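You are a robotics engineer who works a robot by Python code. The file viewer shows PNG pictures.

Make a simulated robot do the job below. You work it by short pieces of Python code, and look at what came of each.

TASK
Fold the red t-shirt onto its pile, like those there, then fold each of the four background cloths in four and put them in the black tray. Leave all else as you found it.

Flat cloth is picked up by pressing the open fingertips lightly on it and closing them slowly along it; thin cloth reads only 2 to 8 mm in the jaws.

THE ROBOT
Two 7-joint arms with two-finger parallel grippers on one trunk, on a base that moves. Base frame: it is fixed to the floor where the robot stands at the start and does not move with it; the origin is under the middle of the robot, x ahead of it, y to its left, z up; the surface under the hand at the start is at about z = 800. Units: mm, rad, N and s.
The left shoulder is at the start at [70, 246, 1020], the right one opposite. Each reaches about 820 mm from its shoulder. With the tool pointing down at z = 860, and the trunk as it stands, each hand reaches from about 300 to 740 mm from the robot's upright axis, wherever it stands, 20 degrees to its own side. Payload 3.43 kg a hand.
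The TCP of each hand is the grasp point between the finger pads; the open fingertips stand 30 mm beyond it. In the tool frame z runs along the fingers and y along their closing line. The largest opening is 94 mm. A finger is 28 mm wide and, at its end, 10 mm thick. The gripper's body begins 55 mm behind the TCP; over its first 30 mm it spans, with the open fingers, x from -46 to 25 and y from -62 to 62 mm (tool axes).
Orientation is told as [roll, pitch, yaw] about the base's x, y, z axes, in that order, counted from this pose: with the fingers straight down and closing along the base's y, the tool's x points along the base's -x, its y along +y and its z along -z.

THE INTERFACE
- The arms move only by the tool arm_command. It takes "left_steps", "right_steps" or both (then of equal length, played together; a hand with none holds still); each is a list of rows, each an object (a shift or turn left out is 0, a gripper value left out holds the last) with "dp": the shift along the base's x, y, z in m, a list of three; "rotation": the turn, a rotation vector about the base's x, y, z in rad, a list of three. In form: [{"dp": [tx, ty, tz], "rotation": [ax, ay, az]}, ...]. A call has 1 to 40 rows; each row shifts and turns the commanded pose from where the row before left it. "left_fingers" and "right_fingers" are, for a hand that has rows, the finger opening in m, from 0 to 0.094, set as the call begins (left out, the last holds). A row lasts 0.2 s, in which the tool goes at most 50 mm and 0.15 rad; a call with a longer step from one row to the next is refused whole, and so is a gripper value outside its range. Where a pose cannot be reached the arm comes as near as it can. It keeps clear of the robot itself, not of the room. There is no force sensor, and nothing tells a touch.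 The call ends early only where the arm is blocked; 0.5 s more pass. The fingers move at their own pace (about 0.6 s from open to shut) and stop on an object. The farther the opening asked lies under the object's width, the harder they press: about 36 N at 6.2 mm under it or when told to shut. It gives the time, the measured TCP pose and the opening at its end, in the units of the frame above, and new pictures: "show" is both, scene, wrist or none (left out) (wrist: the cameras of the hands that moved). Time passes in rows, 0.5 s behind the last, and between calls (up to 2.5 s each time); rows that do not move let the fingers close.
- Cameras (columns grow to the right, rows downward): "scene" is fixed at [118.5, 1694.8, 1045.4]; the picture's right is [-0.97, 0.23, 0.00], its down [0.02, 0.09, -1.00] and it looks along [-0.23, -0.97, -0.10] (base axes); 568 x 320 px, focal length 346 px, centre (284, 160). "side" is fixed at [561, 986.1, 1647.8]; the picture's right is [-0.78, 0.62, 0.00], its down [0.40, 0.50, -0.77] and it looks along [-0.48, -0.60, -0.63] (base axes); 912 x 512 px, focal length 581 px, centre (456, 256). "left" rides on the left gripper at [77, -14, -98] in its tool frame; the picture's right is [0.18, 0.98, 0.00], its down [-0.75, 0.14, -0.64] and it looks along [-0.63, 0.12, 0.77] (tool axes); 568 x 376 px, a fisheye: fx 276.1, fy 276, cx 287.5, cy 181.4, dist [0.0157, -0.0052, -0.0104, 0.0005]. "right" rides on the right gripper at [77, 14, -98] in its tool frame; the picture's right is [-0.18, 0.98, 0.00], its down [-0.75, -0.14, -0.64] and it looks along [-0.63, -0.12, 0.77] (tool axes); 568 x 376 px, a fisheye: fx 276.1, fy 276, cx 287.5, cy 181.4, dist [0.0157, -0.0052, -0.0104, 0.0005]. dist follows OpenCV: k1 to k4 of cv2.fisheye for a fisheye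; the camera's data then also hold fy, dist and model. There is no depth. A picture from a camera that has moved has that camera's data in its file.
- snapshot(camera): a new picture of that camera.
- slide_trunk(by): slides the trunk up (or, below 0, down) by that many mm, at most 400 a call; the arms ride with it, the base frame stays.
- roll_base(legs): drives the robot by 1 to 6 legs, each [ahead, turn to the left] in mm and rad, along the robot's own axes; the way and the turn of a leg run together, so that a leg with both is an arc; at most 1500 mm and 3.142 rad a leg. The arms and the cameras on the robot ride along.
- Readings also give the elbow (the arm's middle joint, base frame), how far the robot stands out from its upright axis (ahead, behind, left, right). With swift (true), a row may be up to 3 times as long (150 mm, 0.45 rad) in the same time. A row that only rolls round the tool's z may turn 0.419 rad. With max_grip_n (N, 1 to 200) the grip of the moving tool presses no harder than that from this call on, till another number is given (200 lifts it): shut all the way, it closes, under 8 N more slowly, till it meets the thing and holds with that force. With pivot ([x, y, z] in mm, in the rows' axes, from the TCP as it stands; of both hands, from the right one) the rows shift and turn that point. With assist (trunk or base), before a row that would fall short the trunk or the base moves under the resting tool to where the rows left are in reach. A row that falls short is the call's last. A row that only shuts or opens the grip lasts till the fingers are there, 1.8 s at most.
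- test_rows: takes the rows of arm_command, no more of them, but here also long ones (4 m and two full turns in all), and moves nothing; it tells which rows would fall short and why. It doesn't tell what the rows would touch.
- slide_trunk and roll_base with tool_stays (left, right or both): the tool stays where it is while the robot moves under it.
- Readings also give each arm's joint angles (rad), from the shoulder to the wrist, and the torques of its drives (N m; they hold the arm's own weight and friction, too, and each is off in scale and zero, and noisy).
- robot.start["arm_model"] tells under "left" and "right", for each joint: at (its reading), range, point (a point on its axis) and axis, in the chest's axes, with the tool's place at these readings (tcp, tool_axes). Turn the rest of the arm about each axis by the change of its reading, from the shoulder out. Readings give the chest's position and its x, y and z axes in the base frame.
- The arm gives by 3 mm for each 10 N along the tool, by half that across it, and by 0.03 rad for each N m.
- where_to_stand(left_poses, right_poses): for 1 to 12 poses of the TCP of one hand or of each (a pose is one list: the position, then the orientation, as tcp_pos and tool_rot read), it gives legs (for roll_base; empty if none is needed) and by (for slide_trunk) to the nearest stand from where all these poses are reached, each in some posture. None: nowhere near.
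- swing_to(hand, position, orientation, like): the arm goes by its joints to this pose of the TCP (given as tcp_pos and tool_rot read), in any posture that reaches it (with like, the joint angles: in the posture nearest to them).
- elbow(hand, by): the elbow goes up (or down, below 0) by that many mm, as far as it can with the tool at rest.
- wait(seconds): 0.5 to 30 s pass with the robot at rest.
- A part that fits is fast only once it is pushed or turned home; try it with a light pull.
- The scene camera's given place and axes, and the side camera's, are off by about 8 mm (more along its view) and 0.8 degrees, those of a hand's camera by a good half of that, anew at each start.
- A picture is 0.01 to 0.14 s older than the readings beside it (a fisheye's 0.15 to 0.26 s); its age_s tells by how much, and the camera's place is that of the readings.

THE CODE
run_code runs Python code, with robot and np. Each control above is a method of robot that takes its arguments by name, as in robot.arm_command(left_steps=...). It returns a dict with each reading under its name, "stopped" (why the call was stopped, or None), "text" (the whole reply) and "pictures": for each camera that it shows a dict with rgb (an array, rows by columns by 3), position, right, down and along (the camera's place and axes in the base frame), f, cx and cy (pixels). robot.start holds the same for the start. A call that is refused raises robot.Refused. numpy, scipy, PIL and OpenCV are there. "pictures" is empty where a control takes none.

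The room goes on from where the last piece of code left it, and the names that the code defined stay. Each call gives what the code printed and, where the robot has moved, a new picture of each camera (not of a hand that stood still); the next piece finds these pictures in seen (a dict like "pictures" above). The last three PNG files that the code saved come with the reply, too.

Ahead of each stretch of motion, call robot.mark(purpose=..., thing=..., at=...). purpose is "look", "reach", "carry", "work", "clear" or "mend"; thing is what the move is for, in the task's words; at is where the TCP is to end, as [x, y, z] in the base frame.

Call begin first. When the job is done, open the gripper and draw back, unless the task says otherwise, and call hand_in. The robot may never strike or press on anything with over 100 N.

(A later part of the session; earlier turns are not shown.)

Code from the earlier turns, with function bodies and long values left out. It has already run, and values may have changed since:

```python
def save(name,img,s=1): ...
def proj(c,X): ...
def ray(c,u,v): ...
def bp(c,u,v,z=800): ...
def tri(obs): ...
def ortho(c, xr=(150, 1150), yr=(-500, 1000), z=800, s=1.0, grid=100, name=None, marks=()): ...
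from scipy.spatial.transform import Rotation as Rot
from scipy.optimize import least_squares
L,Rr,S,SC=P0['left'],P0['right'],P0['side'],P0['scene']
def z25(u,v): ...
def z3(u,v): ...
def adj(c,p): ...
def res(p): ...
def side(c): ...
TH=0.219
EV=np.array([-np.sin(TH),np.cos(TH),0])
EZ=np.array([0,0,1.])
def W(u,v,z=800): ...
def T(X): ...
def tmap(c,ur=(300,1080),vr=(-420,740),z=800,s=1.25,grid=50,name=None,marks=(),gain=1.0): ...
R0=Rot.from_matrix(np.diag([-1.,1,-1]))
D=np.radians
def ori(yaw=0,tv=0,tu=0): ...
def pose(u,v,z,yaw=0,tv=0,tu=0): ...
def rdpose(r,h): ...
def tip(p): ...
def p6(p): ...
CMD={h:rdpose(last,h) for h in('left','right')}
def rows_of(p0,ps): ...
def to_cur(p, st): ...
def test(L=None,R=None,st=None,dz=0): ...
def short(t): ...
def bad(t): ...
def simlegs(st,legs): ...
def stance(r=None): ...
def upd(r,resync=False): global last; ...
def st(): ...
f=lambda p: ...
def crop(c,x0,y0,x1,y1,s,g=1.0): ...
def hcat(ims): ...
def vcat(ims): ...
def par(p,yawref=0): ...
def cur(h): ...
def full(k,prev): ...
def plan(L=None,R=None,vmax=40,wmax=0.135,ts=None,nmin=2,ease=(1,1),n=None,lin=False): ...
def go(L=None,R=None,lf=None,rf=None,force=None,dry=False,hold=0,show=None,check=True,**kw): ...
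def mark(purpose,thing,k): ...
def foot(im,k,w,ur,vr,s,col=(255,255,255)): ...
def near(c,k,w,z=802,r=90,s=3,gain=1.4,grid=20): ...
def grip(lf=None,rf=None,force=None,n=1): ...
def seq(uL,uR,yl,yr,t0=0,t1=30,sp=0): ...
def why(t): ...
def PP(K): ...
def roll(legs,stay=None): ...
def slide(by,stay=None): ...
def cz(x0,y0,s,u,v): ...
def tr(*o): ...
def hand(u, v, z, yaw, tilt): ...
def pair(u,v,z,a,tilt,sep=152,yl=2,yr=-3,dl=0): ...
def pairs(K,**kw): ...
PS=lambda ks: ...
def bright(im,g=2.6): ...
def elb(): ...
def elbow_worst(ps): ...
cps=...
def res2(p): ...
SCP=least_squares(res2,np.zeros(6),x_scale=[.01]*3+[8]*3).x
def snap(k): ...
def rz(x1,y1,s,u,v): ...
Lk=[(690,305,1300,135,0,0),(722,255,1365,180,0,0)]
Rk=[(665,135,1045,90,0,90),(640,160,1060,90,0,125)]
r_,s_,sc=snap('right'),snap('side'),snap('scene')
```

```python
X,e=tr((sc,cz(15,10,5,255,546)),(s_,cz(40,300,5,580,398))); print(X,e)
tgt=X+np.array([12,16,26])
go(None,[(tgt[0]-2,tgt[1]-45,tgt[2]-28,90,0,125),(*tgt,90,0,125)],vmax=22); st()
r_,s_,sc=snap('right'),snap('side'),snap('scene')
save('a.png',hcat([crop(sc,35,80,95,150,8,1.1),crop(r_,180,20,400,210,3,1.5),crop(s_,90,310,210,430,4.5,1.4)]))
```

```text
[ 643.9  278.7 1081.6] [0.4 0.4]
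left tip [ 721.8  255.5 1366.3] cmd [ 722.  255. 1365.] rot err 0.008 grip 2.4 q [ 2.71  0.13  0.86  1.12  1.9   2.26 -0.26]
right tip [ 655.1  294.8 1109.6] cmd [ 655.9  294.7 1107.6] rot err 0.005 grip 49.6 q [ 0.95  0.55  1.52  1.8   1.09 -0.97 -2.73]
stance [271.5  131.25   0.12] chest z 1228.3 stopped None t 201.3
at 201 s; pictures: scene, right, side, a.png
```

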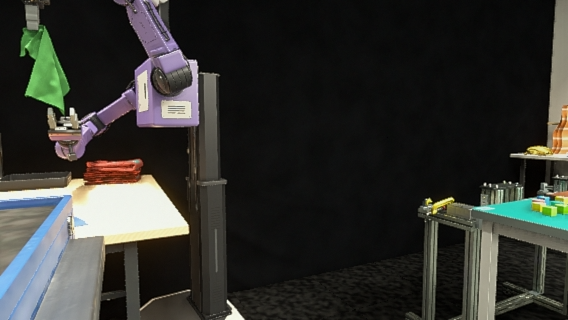

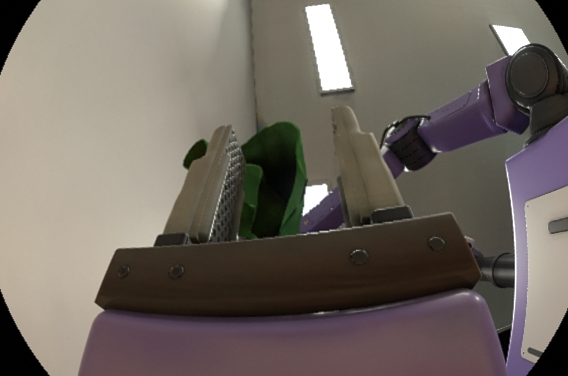

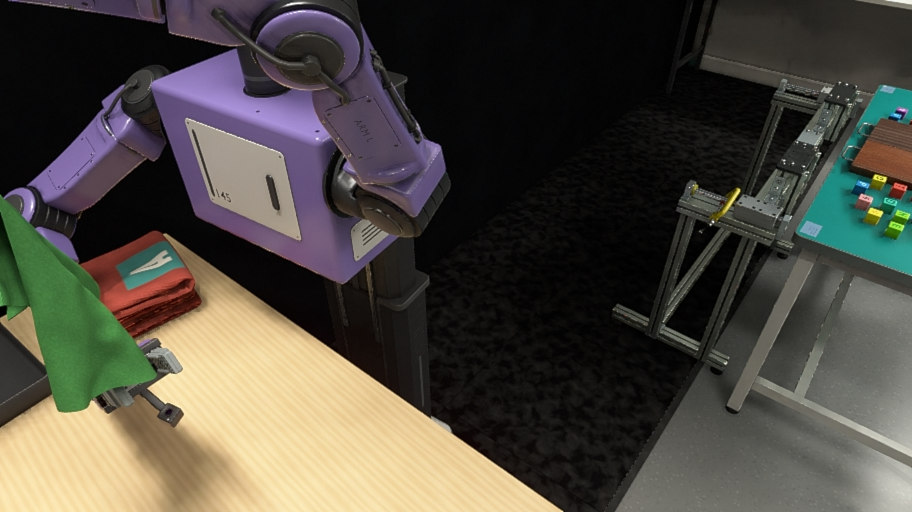

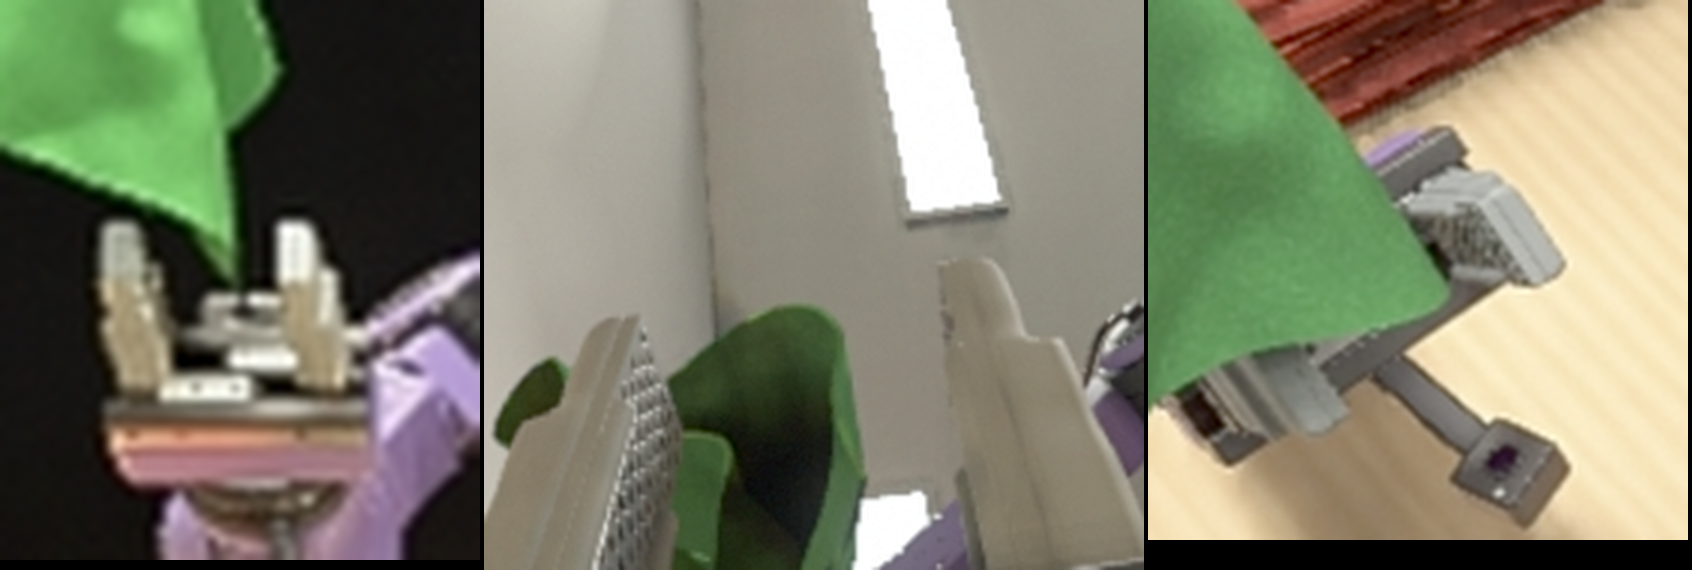

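```python
import inspect
st()
cs=snap('scene'); cd=snap('side'); cr=snap('right')
save('a.png',cd['rgb'],1)
save('b.png',cr['rgb'],2)
save('c.png',cs['rgb'],2)
```

```text
left tip [ 721.8  255.5 1366.3] cmd [ 722.  255. 1365.] rot err 0.008 grip 2.4 q [ 2.71  0.13  0.86  1.12  1.9   2.26 -0.26]
right tip [ 655.1  294.8 1109.6] cmd [ 655.9  294.7 1107.6] rot err 0.005 grip 49.6 q [ 0.95  0.55  1.52  1.8   1.09 -0.97 -2.73]
stance [271.5  131.25   0.12] chest z 1228.3 stopped None t 201.3
at 201 s; pictures: a.png, b.png, c.png
```

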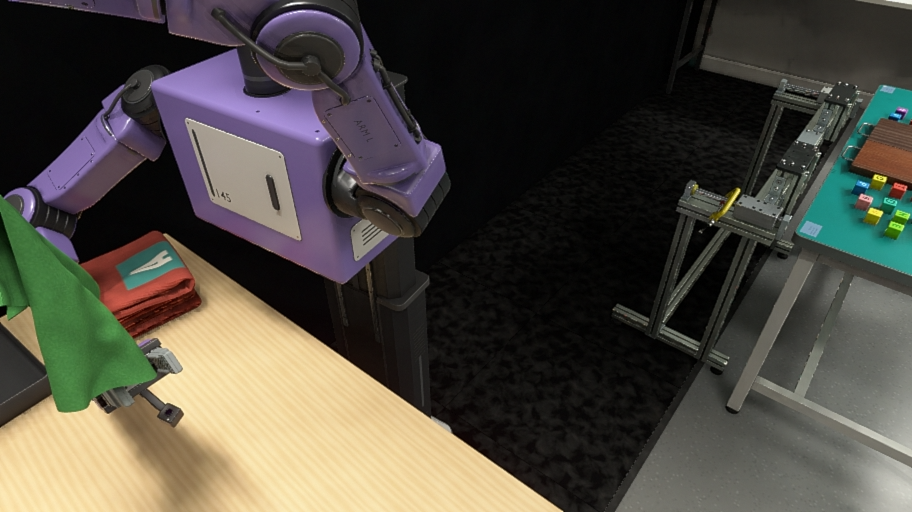

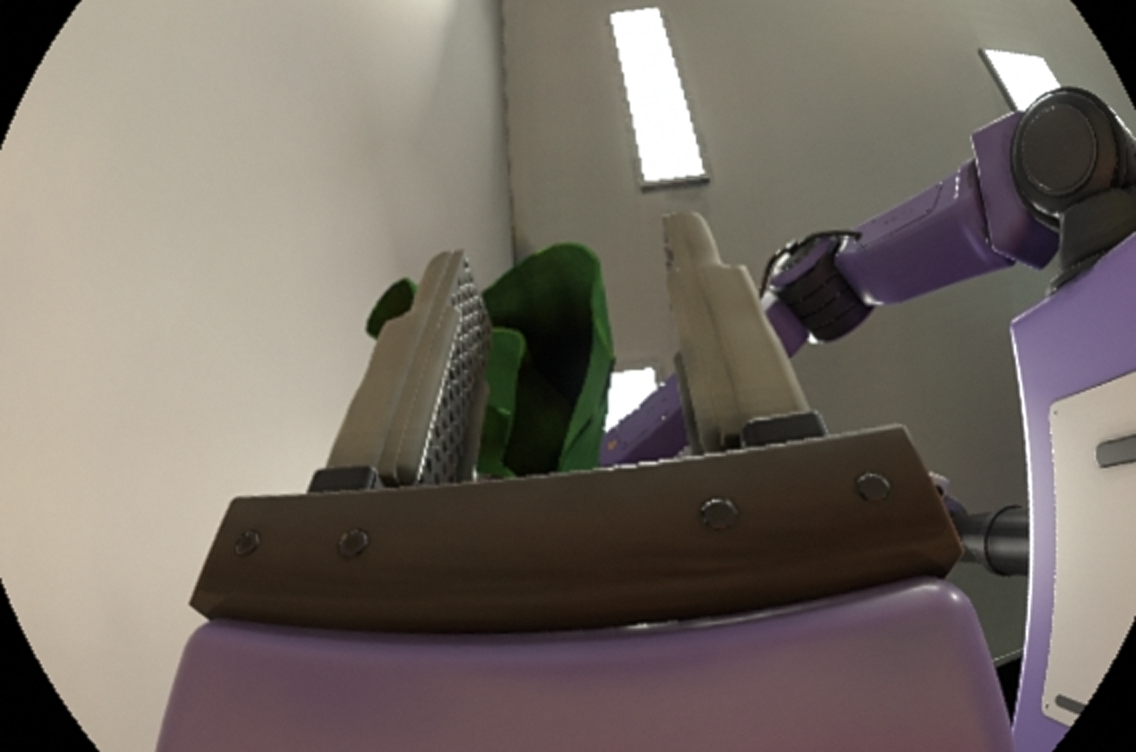

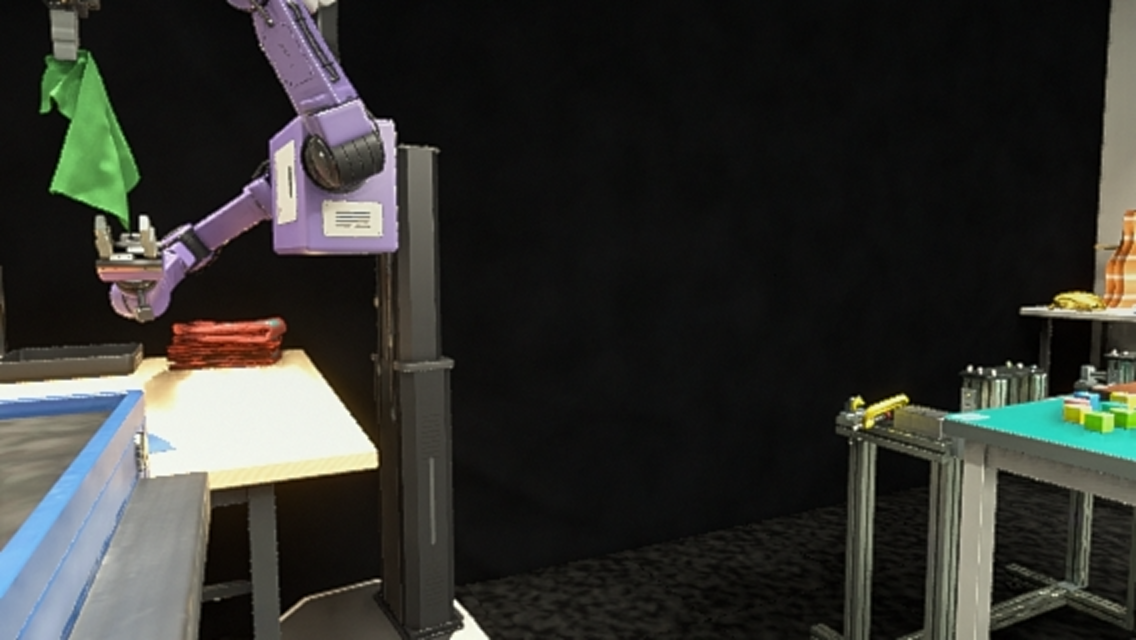

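```python
a=crop(cd,40,280,220,440,5); b=crop(cs,20,70,110,150,10)
save('a.png',hcat([a,b]) if False else a,1); save('b.png',b,1)
p=CMD['right']
for nm,pt in [('tip',[0,0,30]),('tcp',[0,0,0]),('tip+y',[0,25,30]),('tip-y',[0,-25,30]),('tipx+',[14,0,30]),('tipx-',[-14,0,30])]:
    X=p[0]+p[1].apply(pt)
    print(nm,T(X).round(0),proj(cd,X).round(1),proj(cs,X).round(1))
```

```text
tip [ 656.  295. 1108.] [145.9 378. ] [ 59.9 110.5]
tcp [ 656.  270. 1090.] [140.1 377. ] [ 61.4 116.2]
tip+y [ 631.  295. 1108.] [165.9 364.7] [ 69.  110.7]
tip-y [ 681.  295. 1108.] [124.9 392. ] [ 50.7 110.4]
tipx+ [ 656.  303. 1096.] [153.  387.8] [ 59.8 114. ]
tipx- [ 656.  287. 1119.] [138.7 368.2] [ 60.1 107.1]
at 201 s; pictures: a.png, b.png
```

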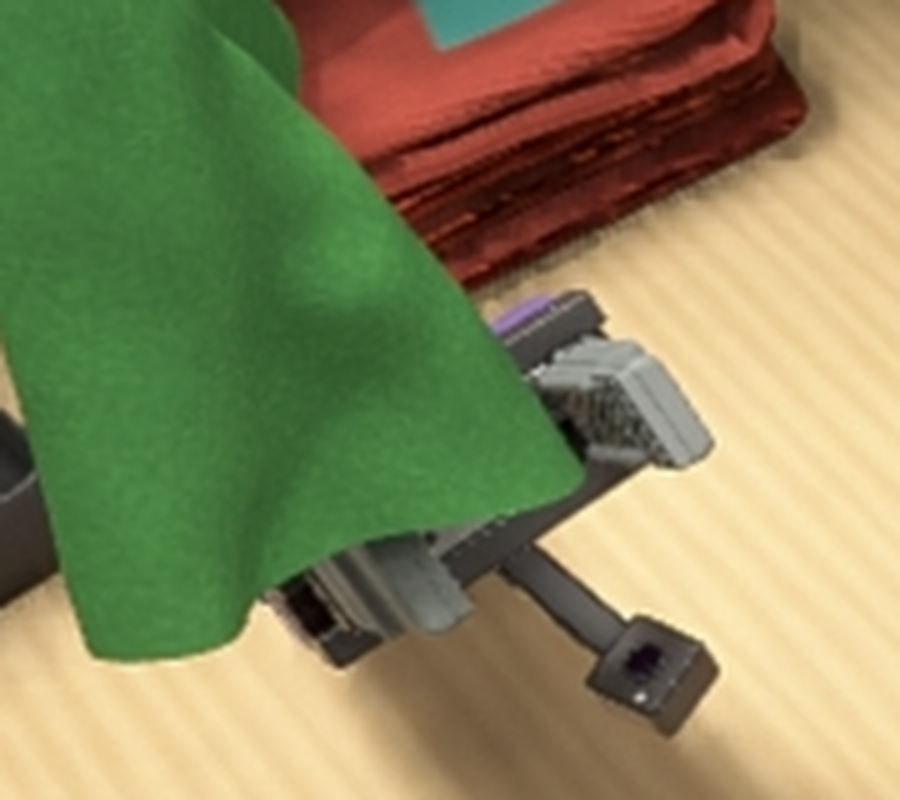

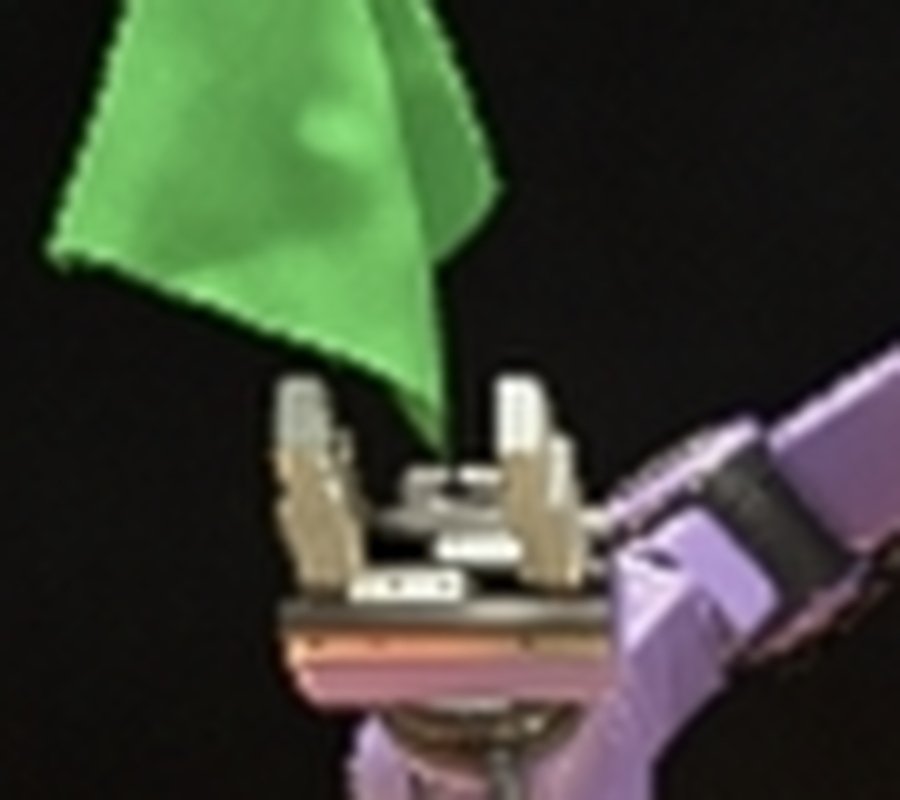

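```python
print(tr((cd,cz(40,280,5,580,483)),(cs,cz(20,70,10,437,405))))
print(tr((cd,cz(40,280,5,580,483)),(cr,(598/2,258/2))))
print(tr((cs,cz(20,70,10,437,405)),(cr,(598/2,258/2))))
print(tr((cs,cz(20,70,10,448,460)),(cr,(560/2,470/2))))
print(tr((cs,cz(20,70,10,448,460)),(cr,(570/2,430/2))))
print(tr((cs,cz(20,70,10,50,255)),(cd,cz(40,280,5,92,655))))
print(tr((cs,cz(20,70,10,500,185)),(cr,(612/2,360/2))))
a=crop(cr,170,90,400,260,5,1.6); save('a.png',a)
d=ray(cs,*cz(20,70,10,448,460)); print(d)
```

```text
(array([ 646.8,  301.6, 1108.6]), array([0.9, 0.9]))
(array([ 647.7,  298.9, 1105.8]), array([0.6, 0.6]))
(array([ 647.3,  300. , 1108.9]), array([1.1, 1.1]))
(array([ 656.2,  242.8, 1092.5]), array([5.6, 5.6]))
(array([ 654.2,  251.4, 1092.5]), array([4.5, 4.5]))
(array([ 742.1,  310. , 1152.2]), array([1.1, 1.1]))
(array([ 639.2,  289.3, 1179.8]), array([12.9, 12.9]))
[ 0.33 -0.94  0.03]
at 201 s; pictures: a.png
```

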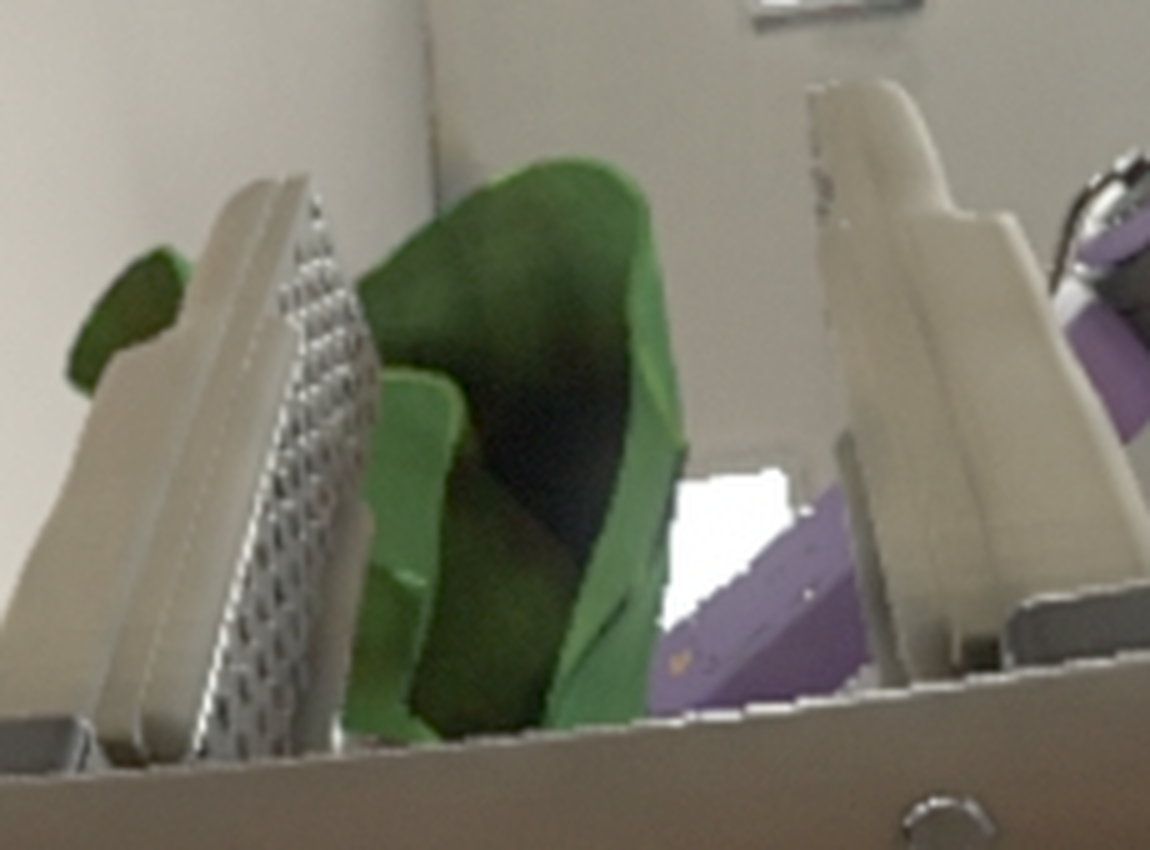

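```python
k=(656,266,1117,90,0,125)
mark('reach','green background cloth',k)
go(None,[k],vmax=25)
grip(None,0,40)
st()
cs=snap('scene'); cd=snap('side'); cr=snap('right')
save('a.png',hcat([crop(cd,0,200,220,440,3),crop(cs,10,10,110,150,5)]))
save('b.png',crop(cr,170,60,400,260,4,1.6))
```

```text
left tip [ 721.7  255.4 1366.3] cmd [ 722.  255. 1365.] rot err 0.008 grip 2.4 q [ 2.71  0.13  0.86  1.12  1.9   2.26 -0.26]
right tip [ 655.1  265.4 1117.9] cmd [ 656.  266. 1117.] rot err 0.002 grip 1.8 q [ 0.96  0.65  1.52  1.88  1.08 -0.99 -2.7 ]
stance [271.5  131.25   0.12] chest z 1228.3 stopped None t 203.0
at 203 s; pictures: scene, right, side, a.png, b.png
```

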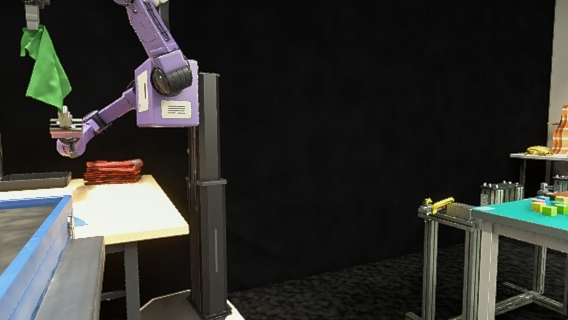

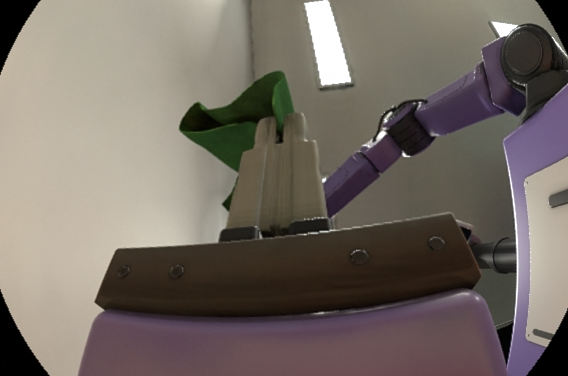

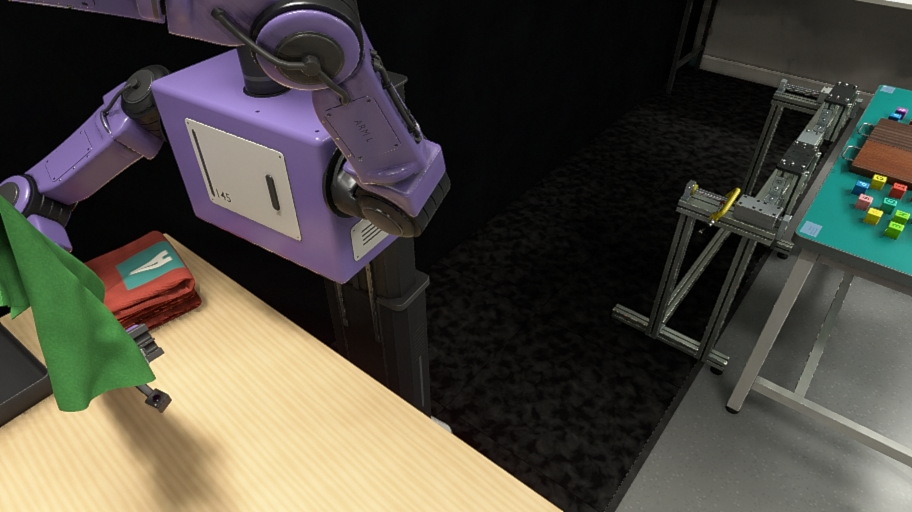

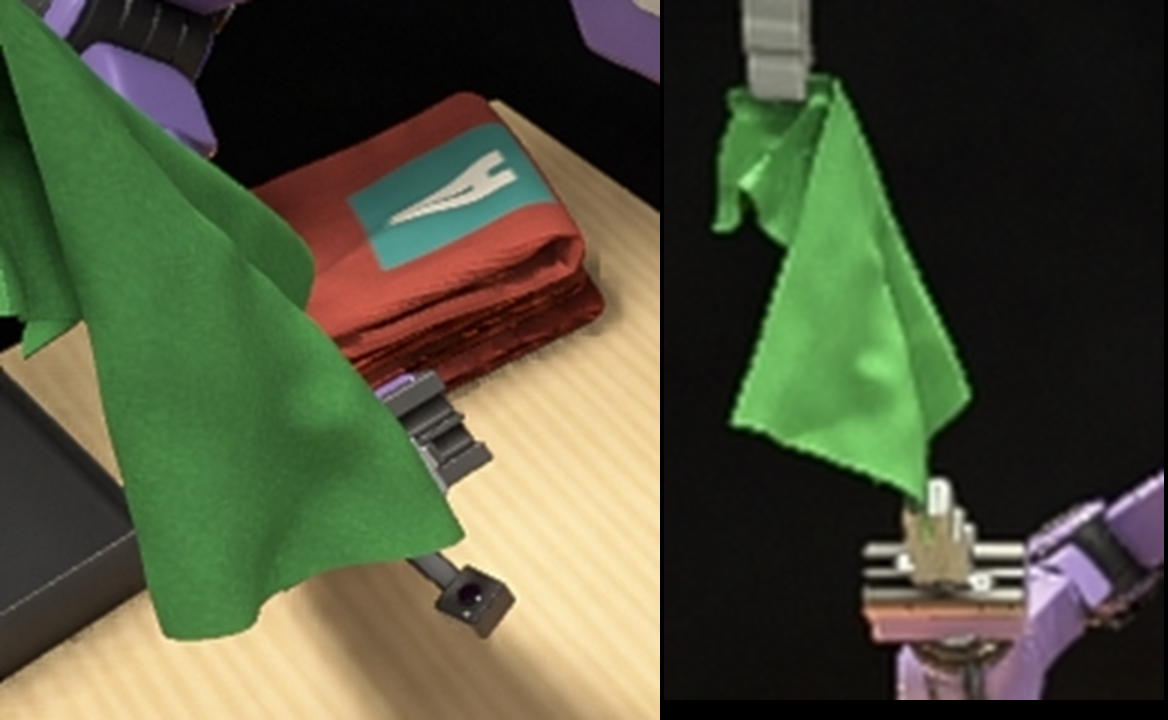

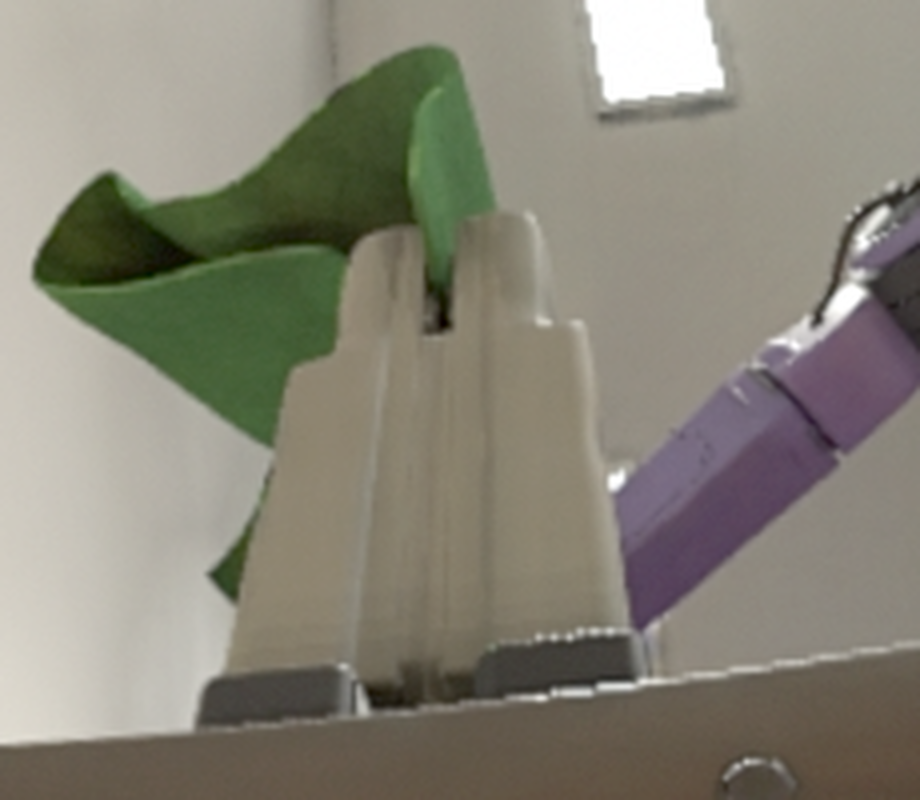

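```python
R1=[(660,220,1150,90,0,80),(660,160,1210,90,0,25)]
L1=[(715,340,1320,170,0,-5),(690,380,1220,150,0,-15)]
L2=[(675,430,1130,115,0,-50),(660,400,1010,90,0,-80)]
print(test(PS(L1+L2),PS(R1+[R1[-1]]*2)))
print(test(PS(L1+L2+[(660,220,980,90,0,-90),(660,330,1100,90,0,-45),(700,370,1120,90,0,-15),(650,240,812,90,40,-10)]),None))
print(elbow_worst(PS(R1+[(700,130,1120,90,0,15),(650,10,812,90,40,10)])))
```

```text
every row is in reach
every row is in reach
-318
at 204 s; pictures: scene, side
```

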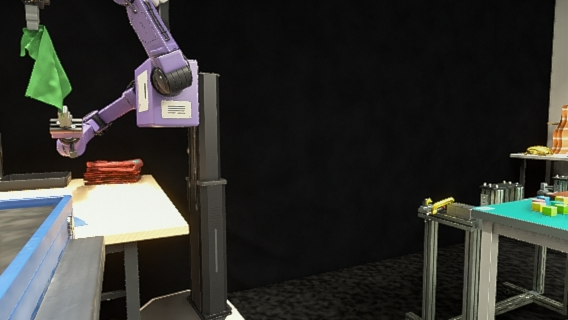

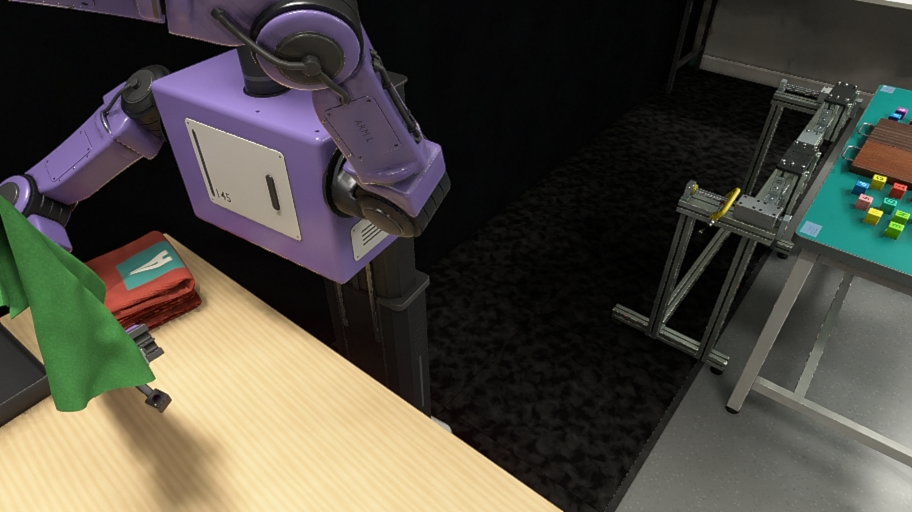

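```python
mark('carry','green background cloth',R1[-1])
go(L1,R1,vmax=45)
L2=[(690,420,1150,120,0,-45),(690,420,1060,95,0,-70)]
mark('reach','green background cloth',L2[-1])
go(L2,None,lf=60,vmax=45,hold=3)
st(); print(elb())
cs=snap('scene'); cd=snap('side'); cl=snap('left')
save('a.png',hcat([crop(cd,0,100,300,500,2),crop(cs,0,40,140,200,5)]))
save('b.png',bright(cl['rgb']) if False else cl['rgb'],2)
```

```text
left tip [ 689.9  420.5 1061.2] cmd [ 690.  420. 1060.] rot err 0.002 grip 59.4 q [ 2.    1.29  0.8   1.69  2.52  1.49 -2.19]
right tip [ 657.8  161.3 1210.9] cmd [ 660.  160. 1210.] rot err 0.007 grip 1.8 q [ 2.96  0.37  0.67  2.02  0.19 -1.05 -0.52]
stance [271.5  131.25   0.12] chest z 1227.8 stopped None t 211.4
elbows [ 377.  666. 1249.] [ 450. -181. 1492.]
None
at 212 s; pictures: scene, right, left, side, a.png, b.png
```

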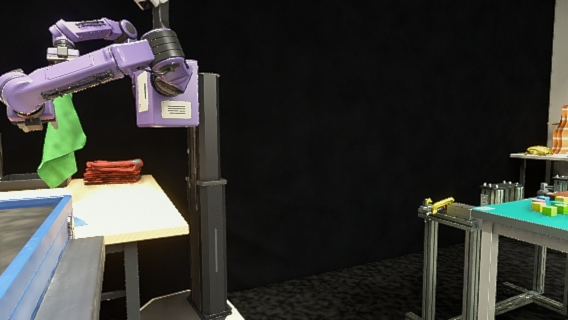

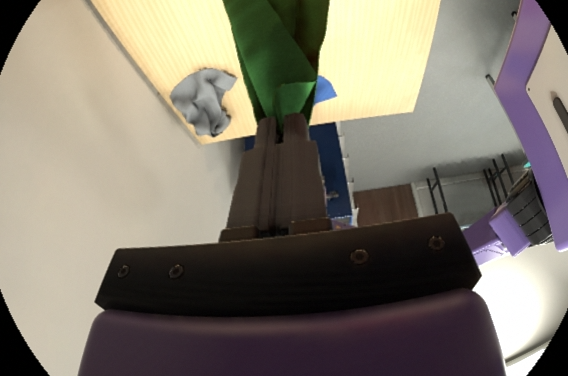

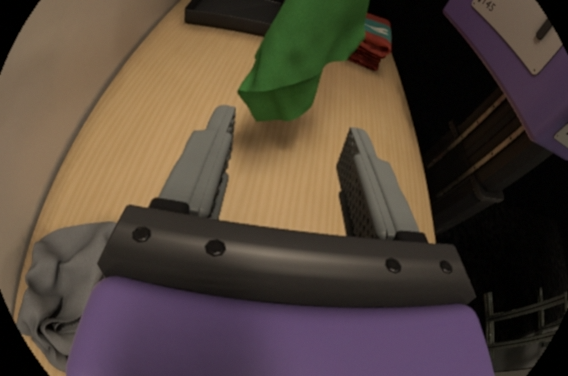

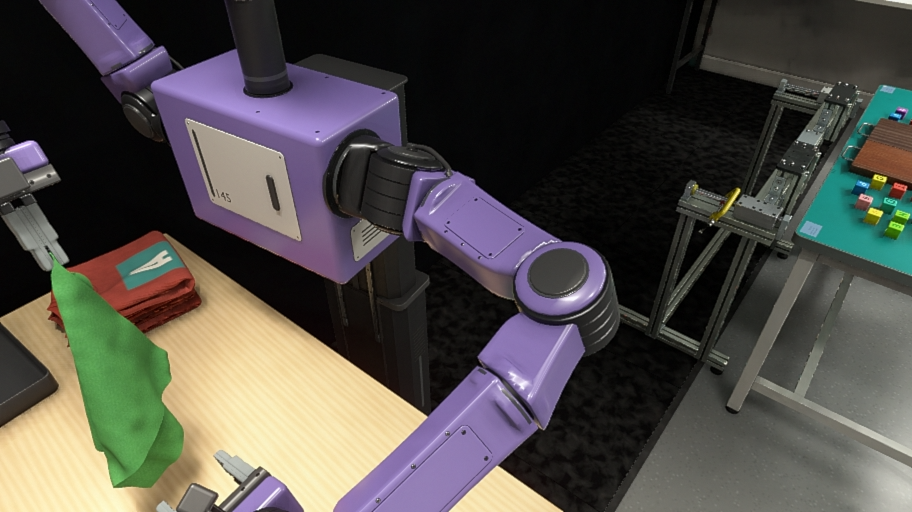

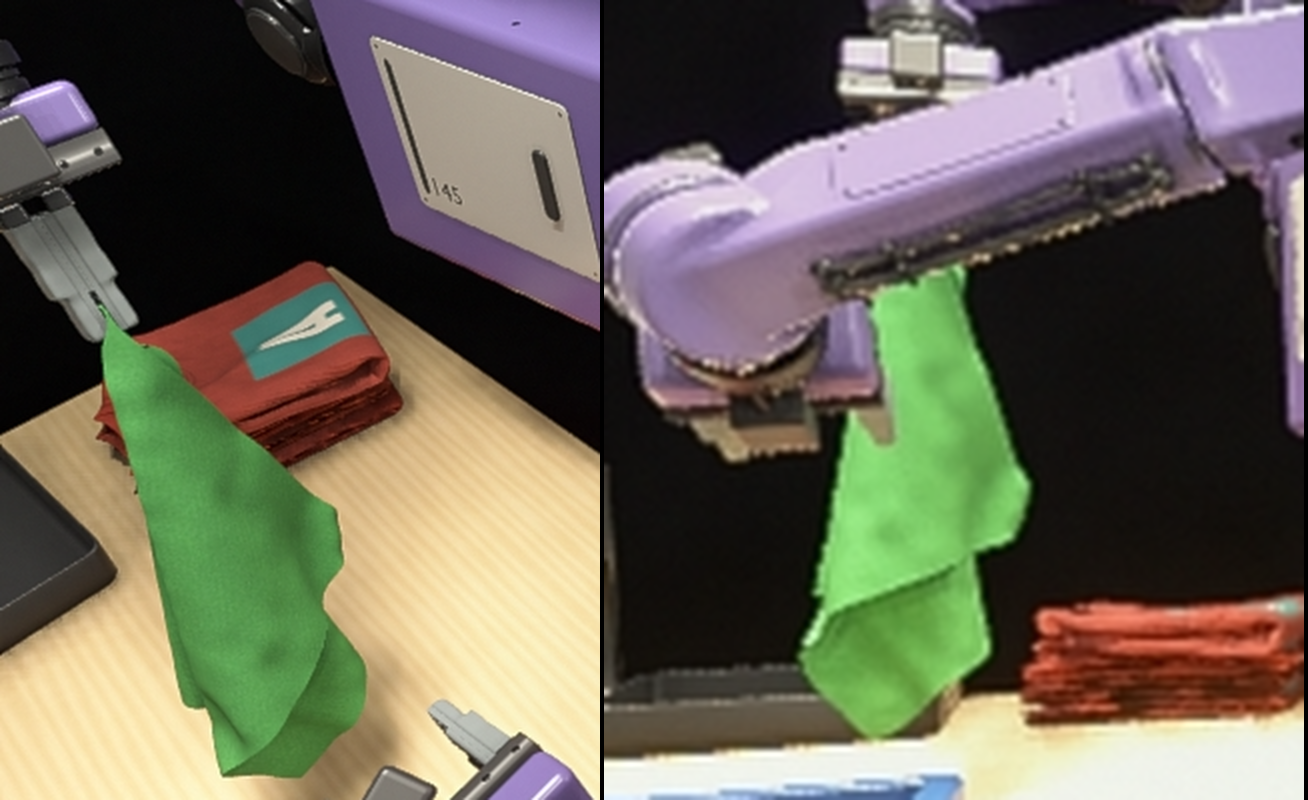

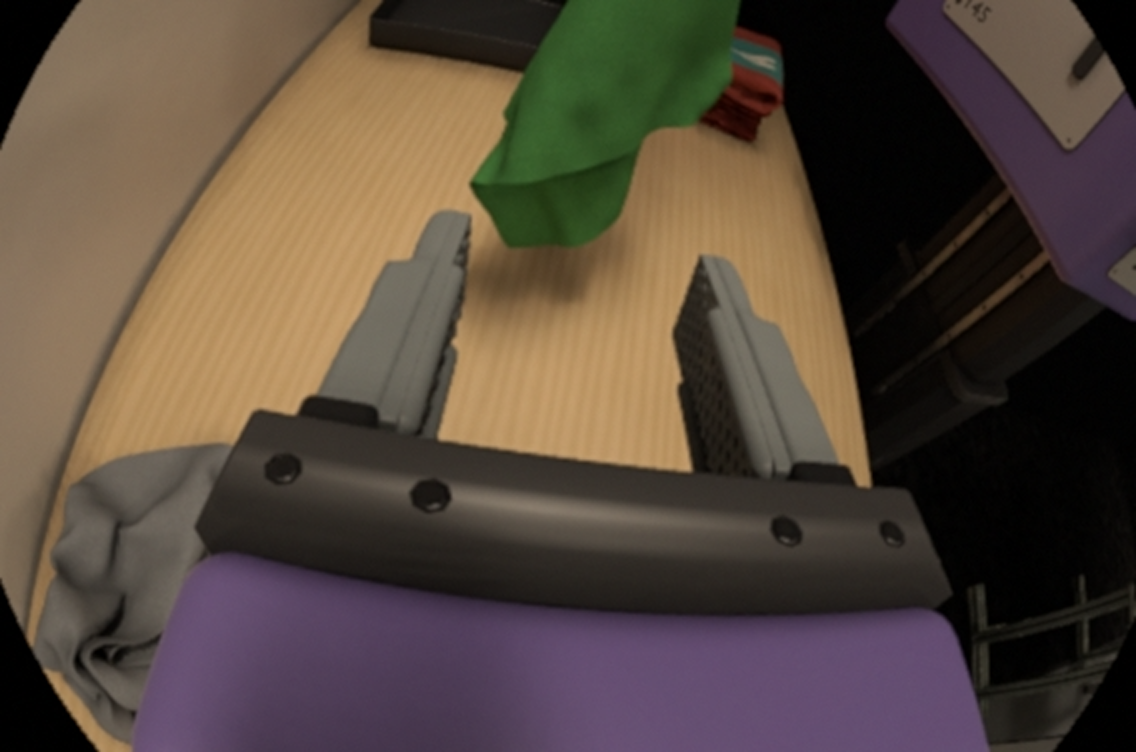

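```python
cs=snap('scene'); cd=snap('side'); cl=snap('left'); cr=snap('right')
def enh(im,ch=1):
    g=im[...,ch].astype(np.float32); m=(im[...,1].astype(int)-im[...,0])>15
    lo,hi=np.percentile(g[m],[1,99.5]); 
    o=np.clip((im.astype(np.float32)-lo*0.7)/(hi-lo*0.7)*255,0,255); return o.astype(np.uint8)
save('a.png',enh(crop(cd,40,250,200,500,4)))
save('b.png',hcat([enh(crop(cs,30,85,95,195,8)),enh(crop(cl,220,0,390,135,5))]))
save('c.png',crop(cr,180,0,380,150,5,1.8))
```

```text
at 215 s; pictures: a.png, b.png, c.png
```

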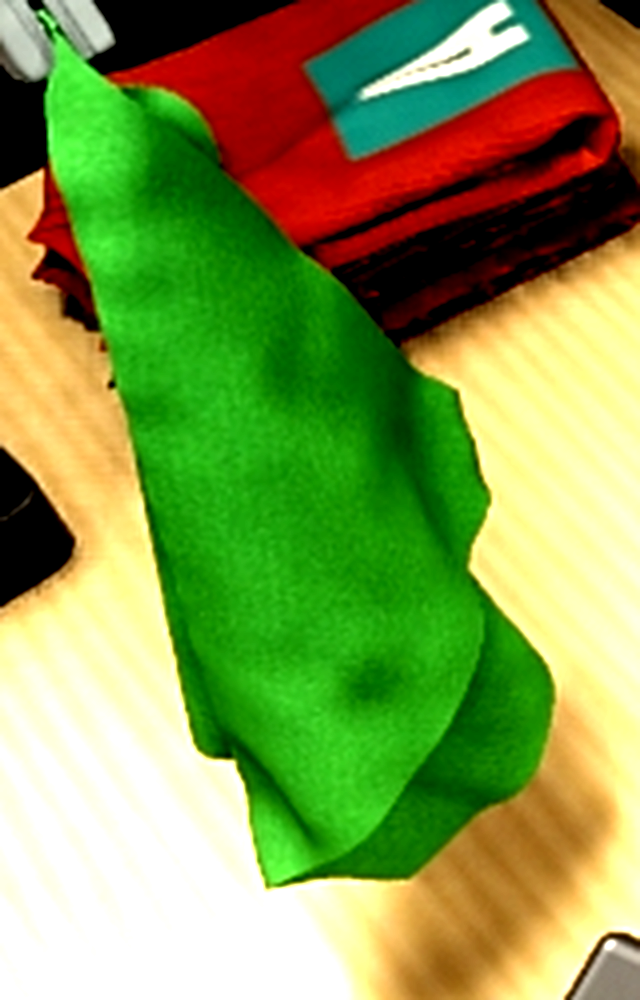

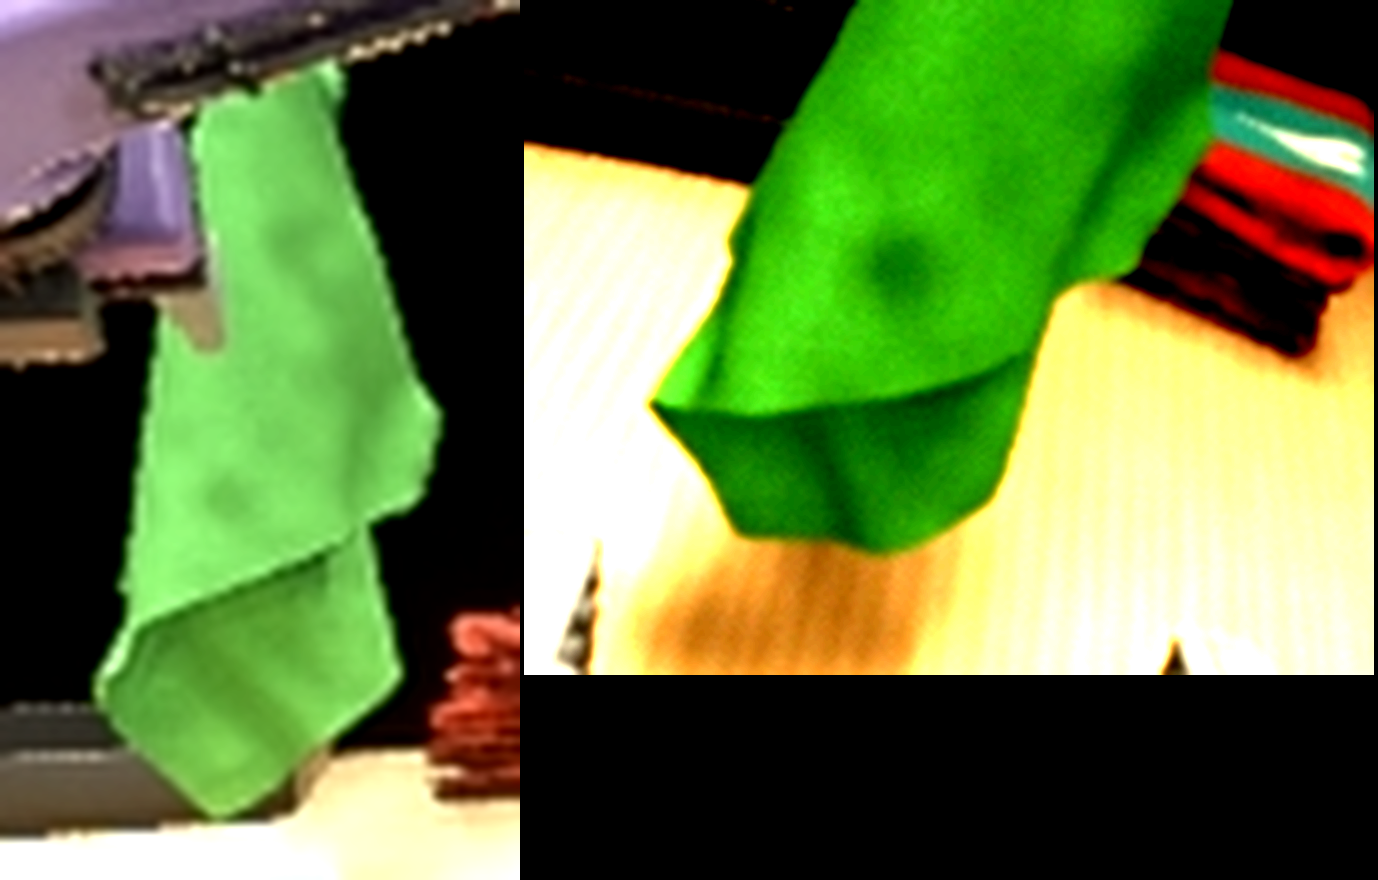

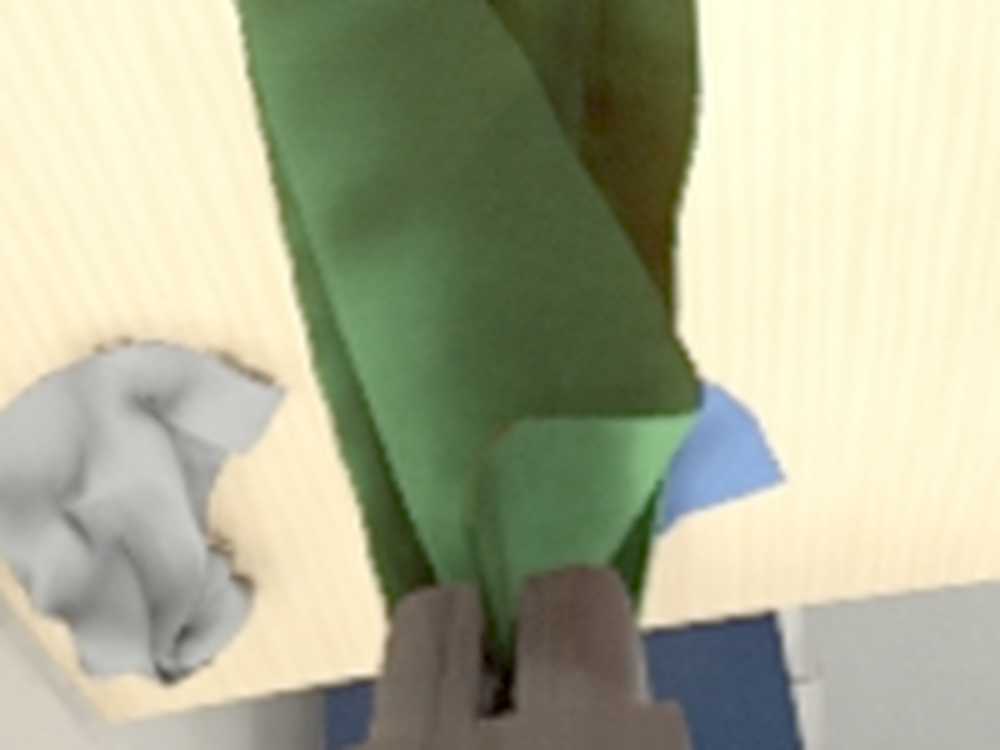

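```python
def t3(d,s,l):
    o=[]
    if d: o.append((cd,cz(40,250,4,*d)))
    if s: o.append((cs,cz(30,85,8,*s)))
    if l: o.append((cl,cz(220,0,5,*l)))
    X,e=tr(*o); return X,e,round(np.linalg.norm(X-np.array([658,161,1211])))
for n,a in dict(P1=((458,390),(440,410),(689,130)),P2=((488,497),(425,495),(614,270)),F=((268,886),(97,690),(128,404)),low=((410,877),(220,818),(212,533)),oth=((200,752),(120,585),(206,245)),br=((550,680),(402,678),(468,498)),br2=((525,790),None,(360,552)),hem=((484,625),(325,555),(505,355))).items():
    print(n,t3(*a))
```

```text
P1 (array([ 603.5,  162.6, 1023.4]), array([2.4, 2.5, 3.6]), 195)
P2 (array([611.2, 177.8, 984.1]), array([2.1, 3.9, 1.8]), 232)
F (array([732.7, 197.1, 906.1]), array([0.5, 0.9, 0.6]), 316)
low (array([695.8, 180.7, 844.9]), array([0.5, 3. , 2.8]), 369)
oth (array([724.4, 168.7, 949. ]), array([1.1, 1.3, 2.1]), 270)
br (array([624.4, 194.7, 902.9]), array([2.3, 5.6, 3.5]), 312)
br2 (array([655.5, 216.5, 887.1]), array([0.2, 0.2]), 329)
hem (array([640.7, 209.4, 963.7]), array([0.8, 3.8, 3. ]), 253)
at 215 s; pictures: none, as the robot has not moved
```

```python
def hp(u,v,z,yaw,pitch,tilt=0):
    # pitch + : fingers point away from the camera side; tilt about the tool's x as in hand()
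    R=Rot.from_rotvec(EZ*(TH+D(yaw)))*Rot.from_rotvec([D(tilt),0,0])*Rot.from_rotvec([0,-D(pitch),0])*R0
    p=(W(u,v,z)-30*R.apply([0,0,1]),R); return tuple(par(p,yaw))
print(np.round(hp(660,160,1210,90,25),1))
R2=[hp(652,168,1212,35,16),hp(645,175,1215,-20,8)]
print(np.round(R2,1), elbow_worst(PS(R2)))
mark('carry','green background cloth',R2[-1])
go(None,R2,hold=4,wmax=0.135)
st(); elb()
cs=snap('scene'); cd=snap('side'); cl=snap('left'); cr=snap('right')
save('a.png',enh(crop(cd,40,250,220,500,4)))
save('b.png',hcat([enh(crop(cs,30,85,95,195,8)),enh(crop(cl,220,0,390,135,5))]))
save('c.png',crop(cr,180,0,380,150,5,1.8))
```

```text
[ 660.  160. 1210.   90.    0.   25.]
[[ 652.   168.  1212.    36.1  -13.     9.3]
 [ 645.   175.  1215.   -20.2   -7.5   -2.8]] -200
left tip [ 690.2  420.9 1061. ] cmd [ 690.  420. 1060.] rot err 0.006 grip 59.4 q [ 2.    1.29  0.8   1.69  2.52  1.49 -2.19]
right tip [ 643.8  174.3 1215.9] cmd [ 645.  175. 1215.] rot err 0.005 grip 1.8 q [ 2.89  0.12  0.93  1.82  0.   -1.5   1.94]
stance [271.5  131.25   0.12] chest z 1227.7 stopped None t 219.8
elbows [ 377.  666. 1249.] [ 461. -104. 1500.]
at 220 s; pictures: scene, right, side, a.png, b.png, c.png
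```

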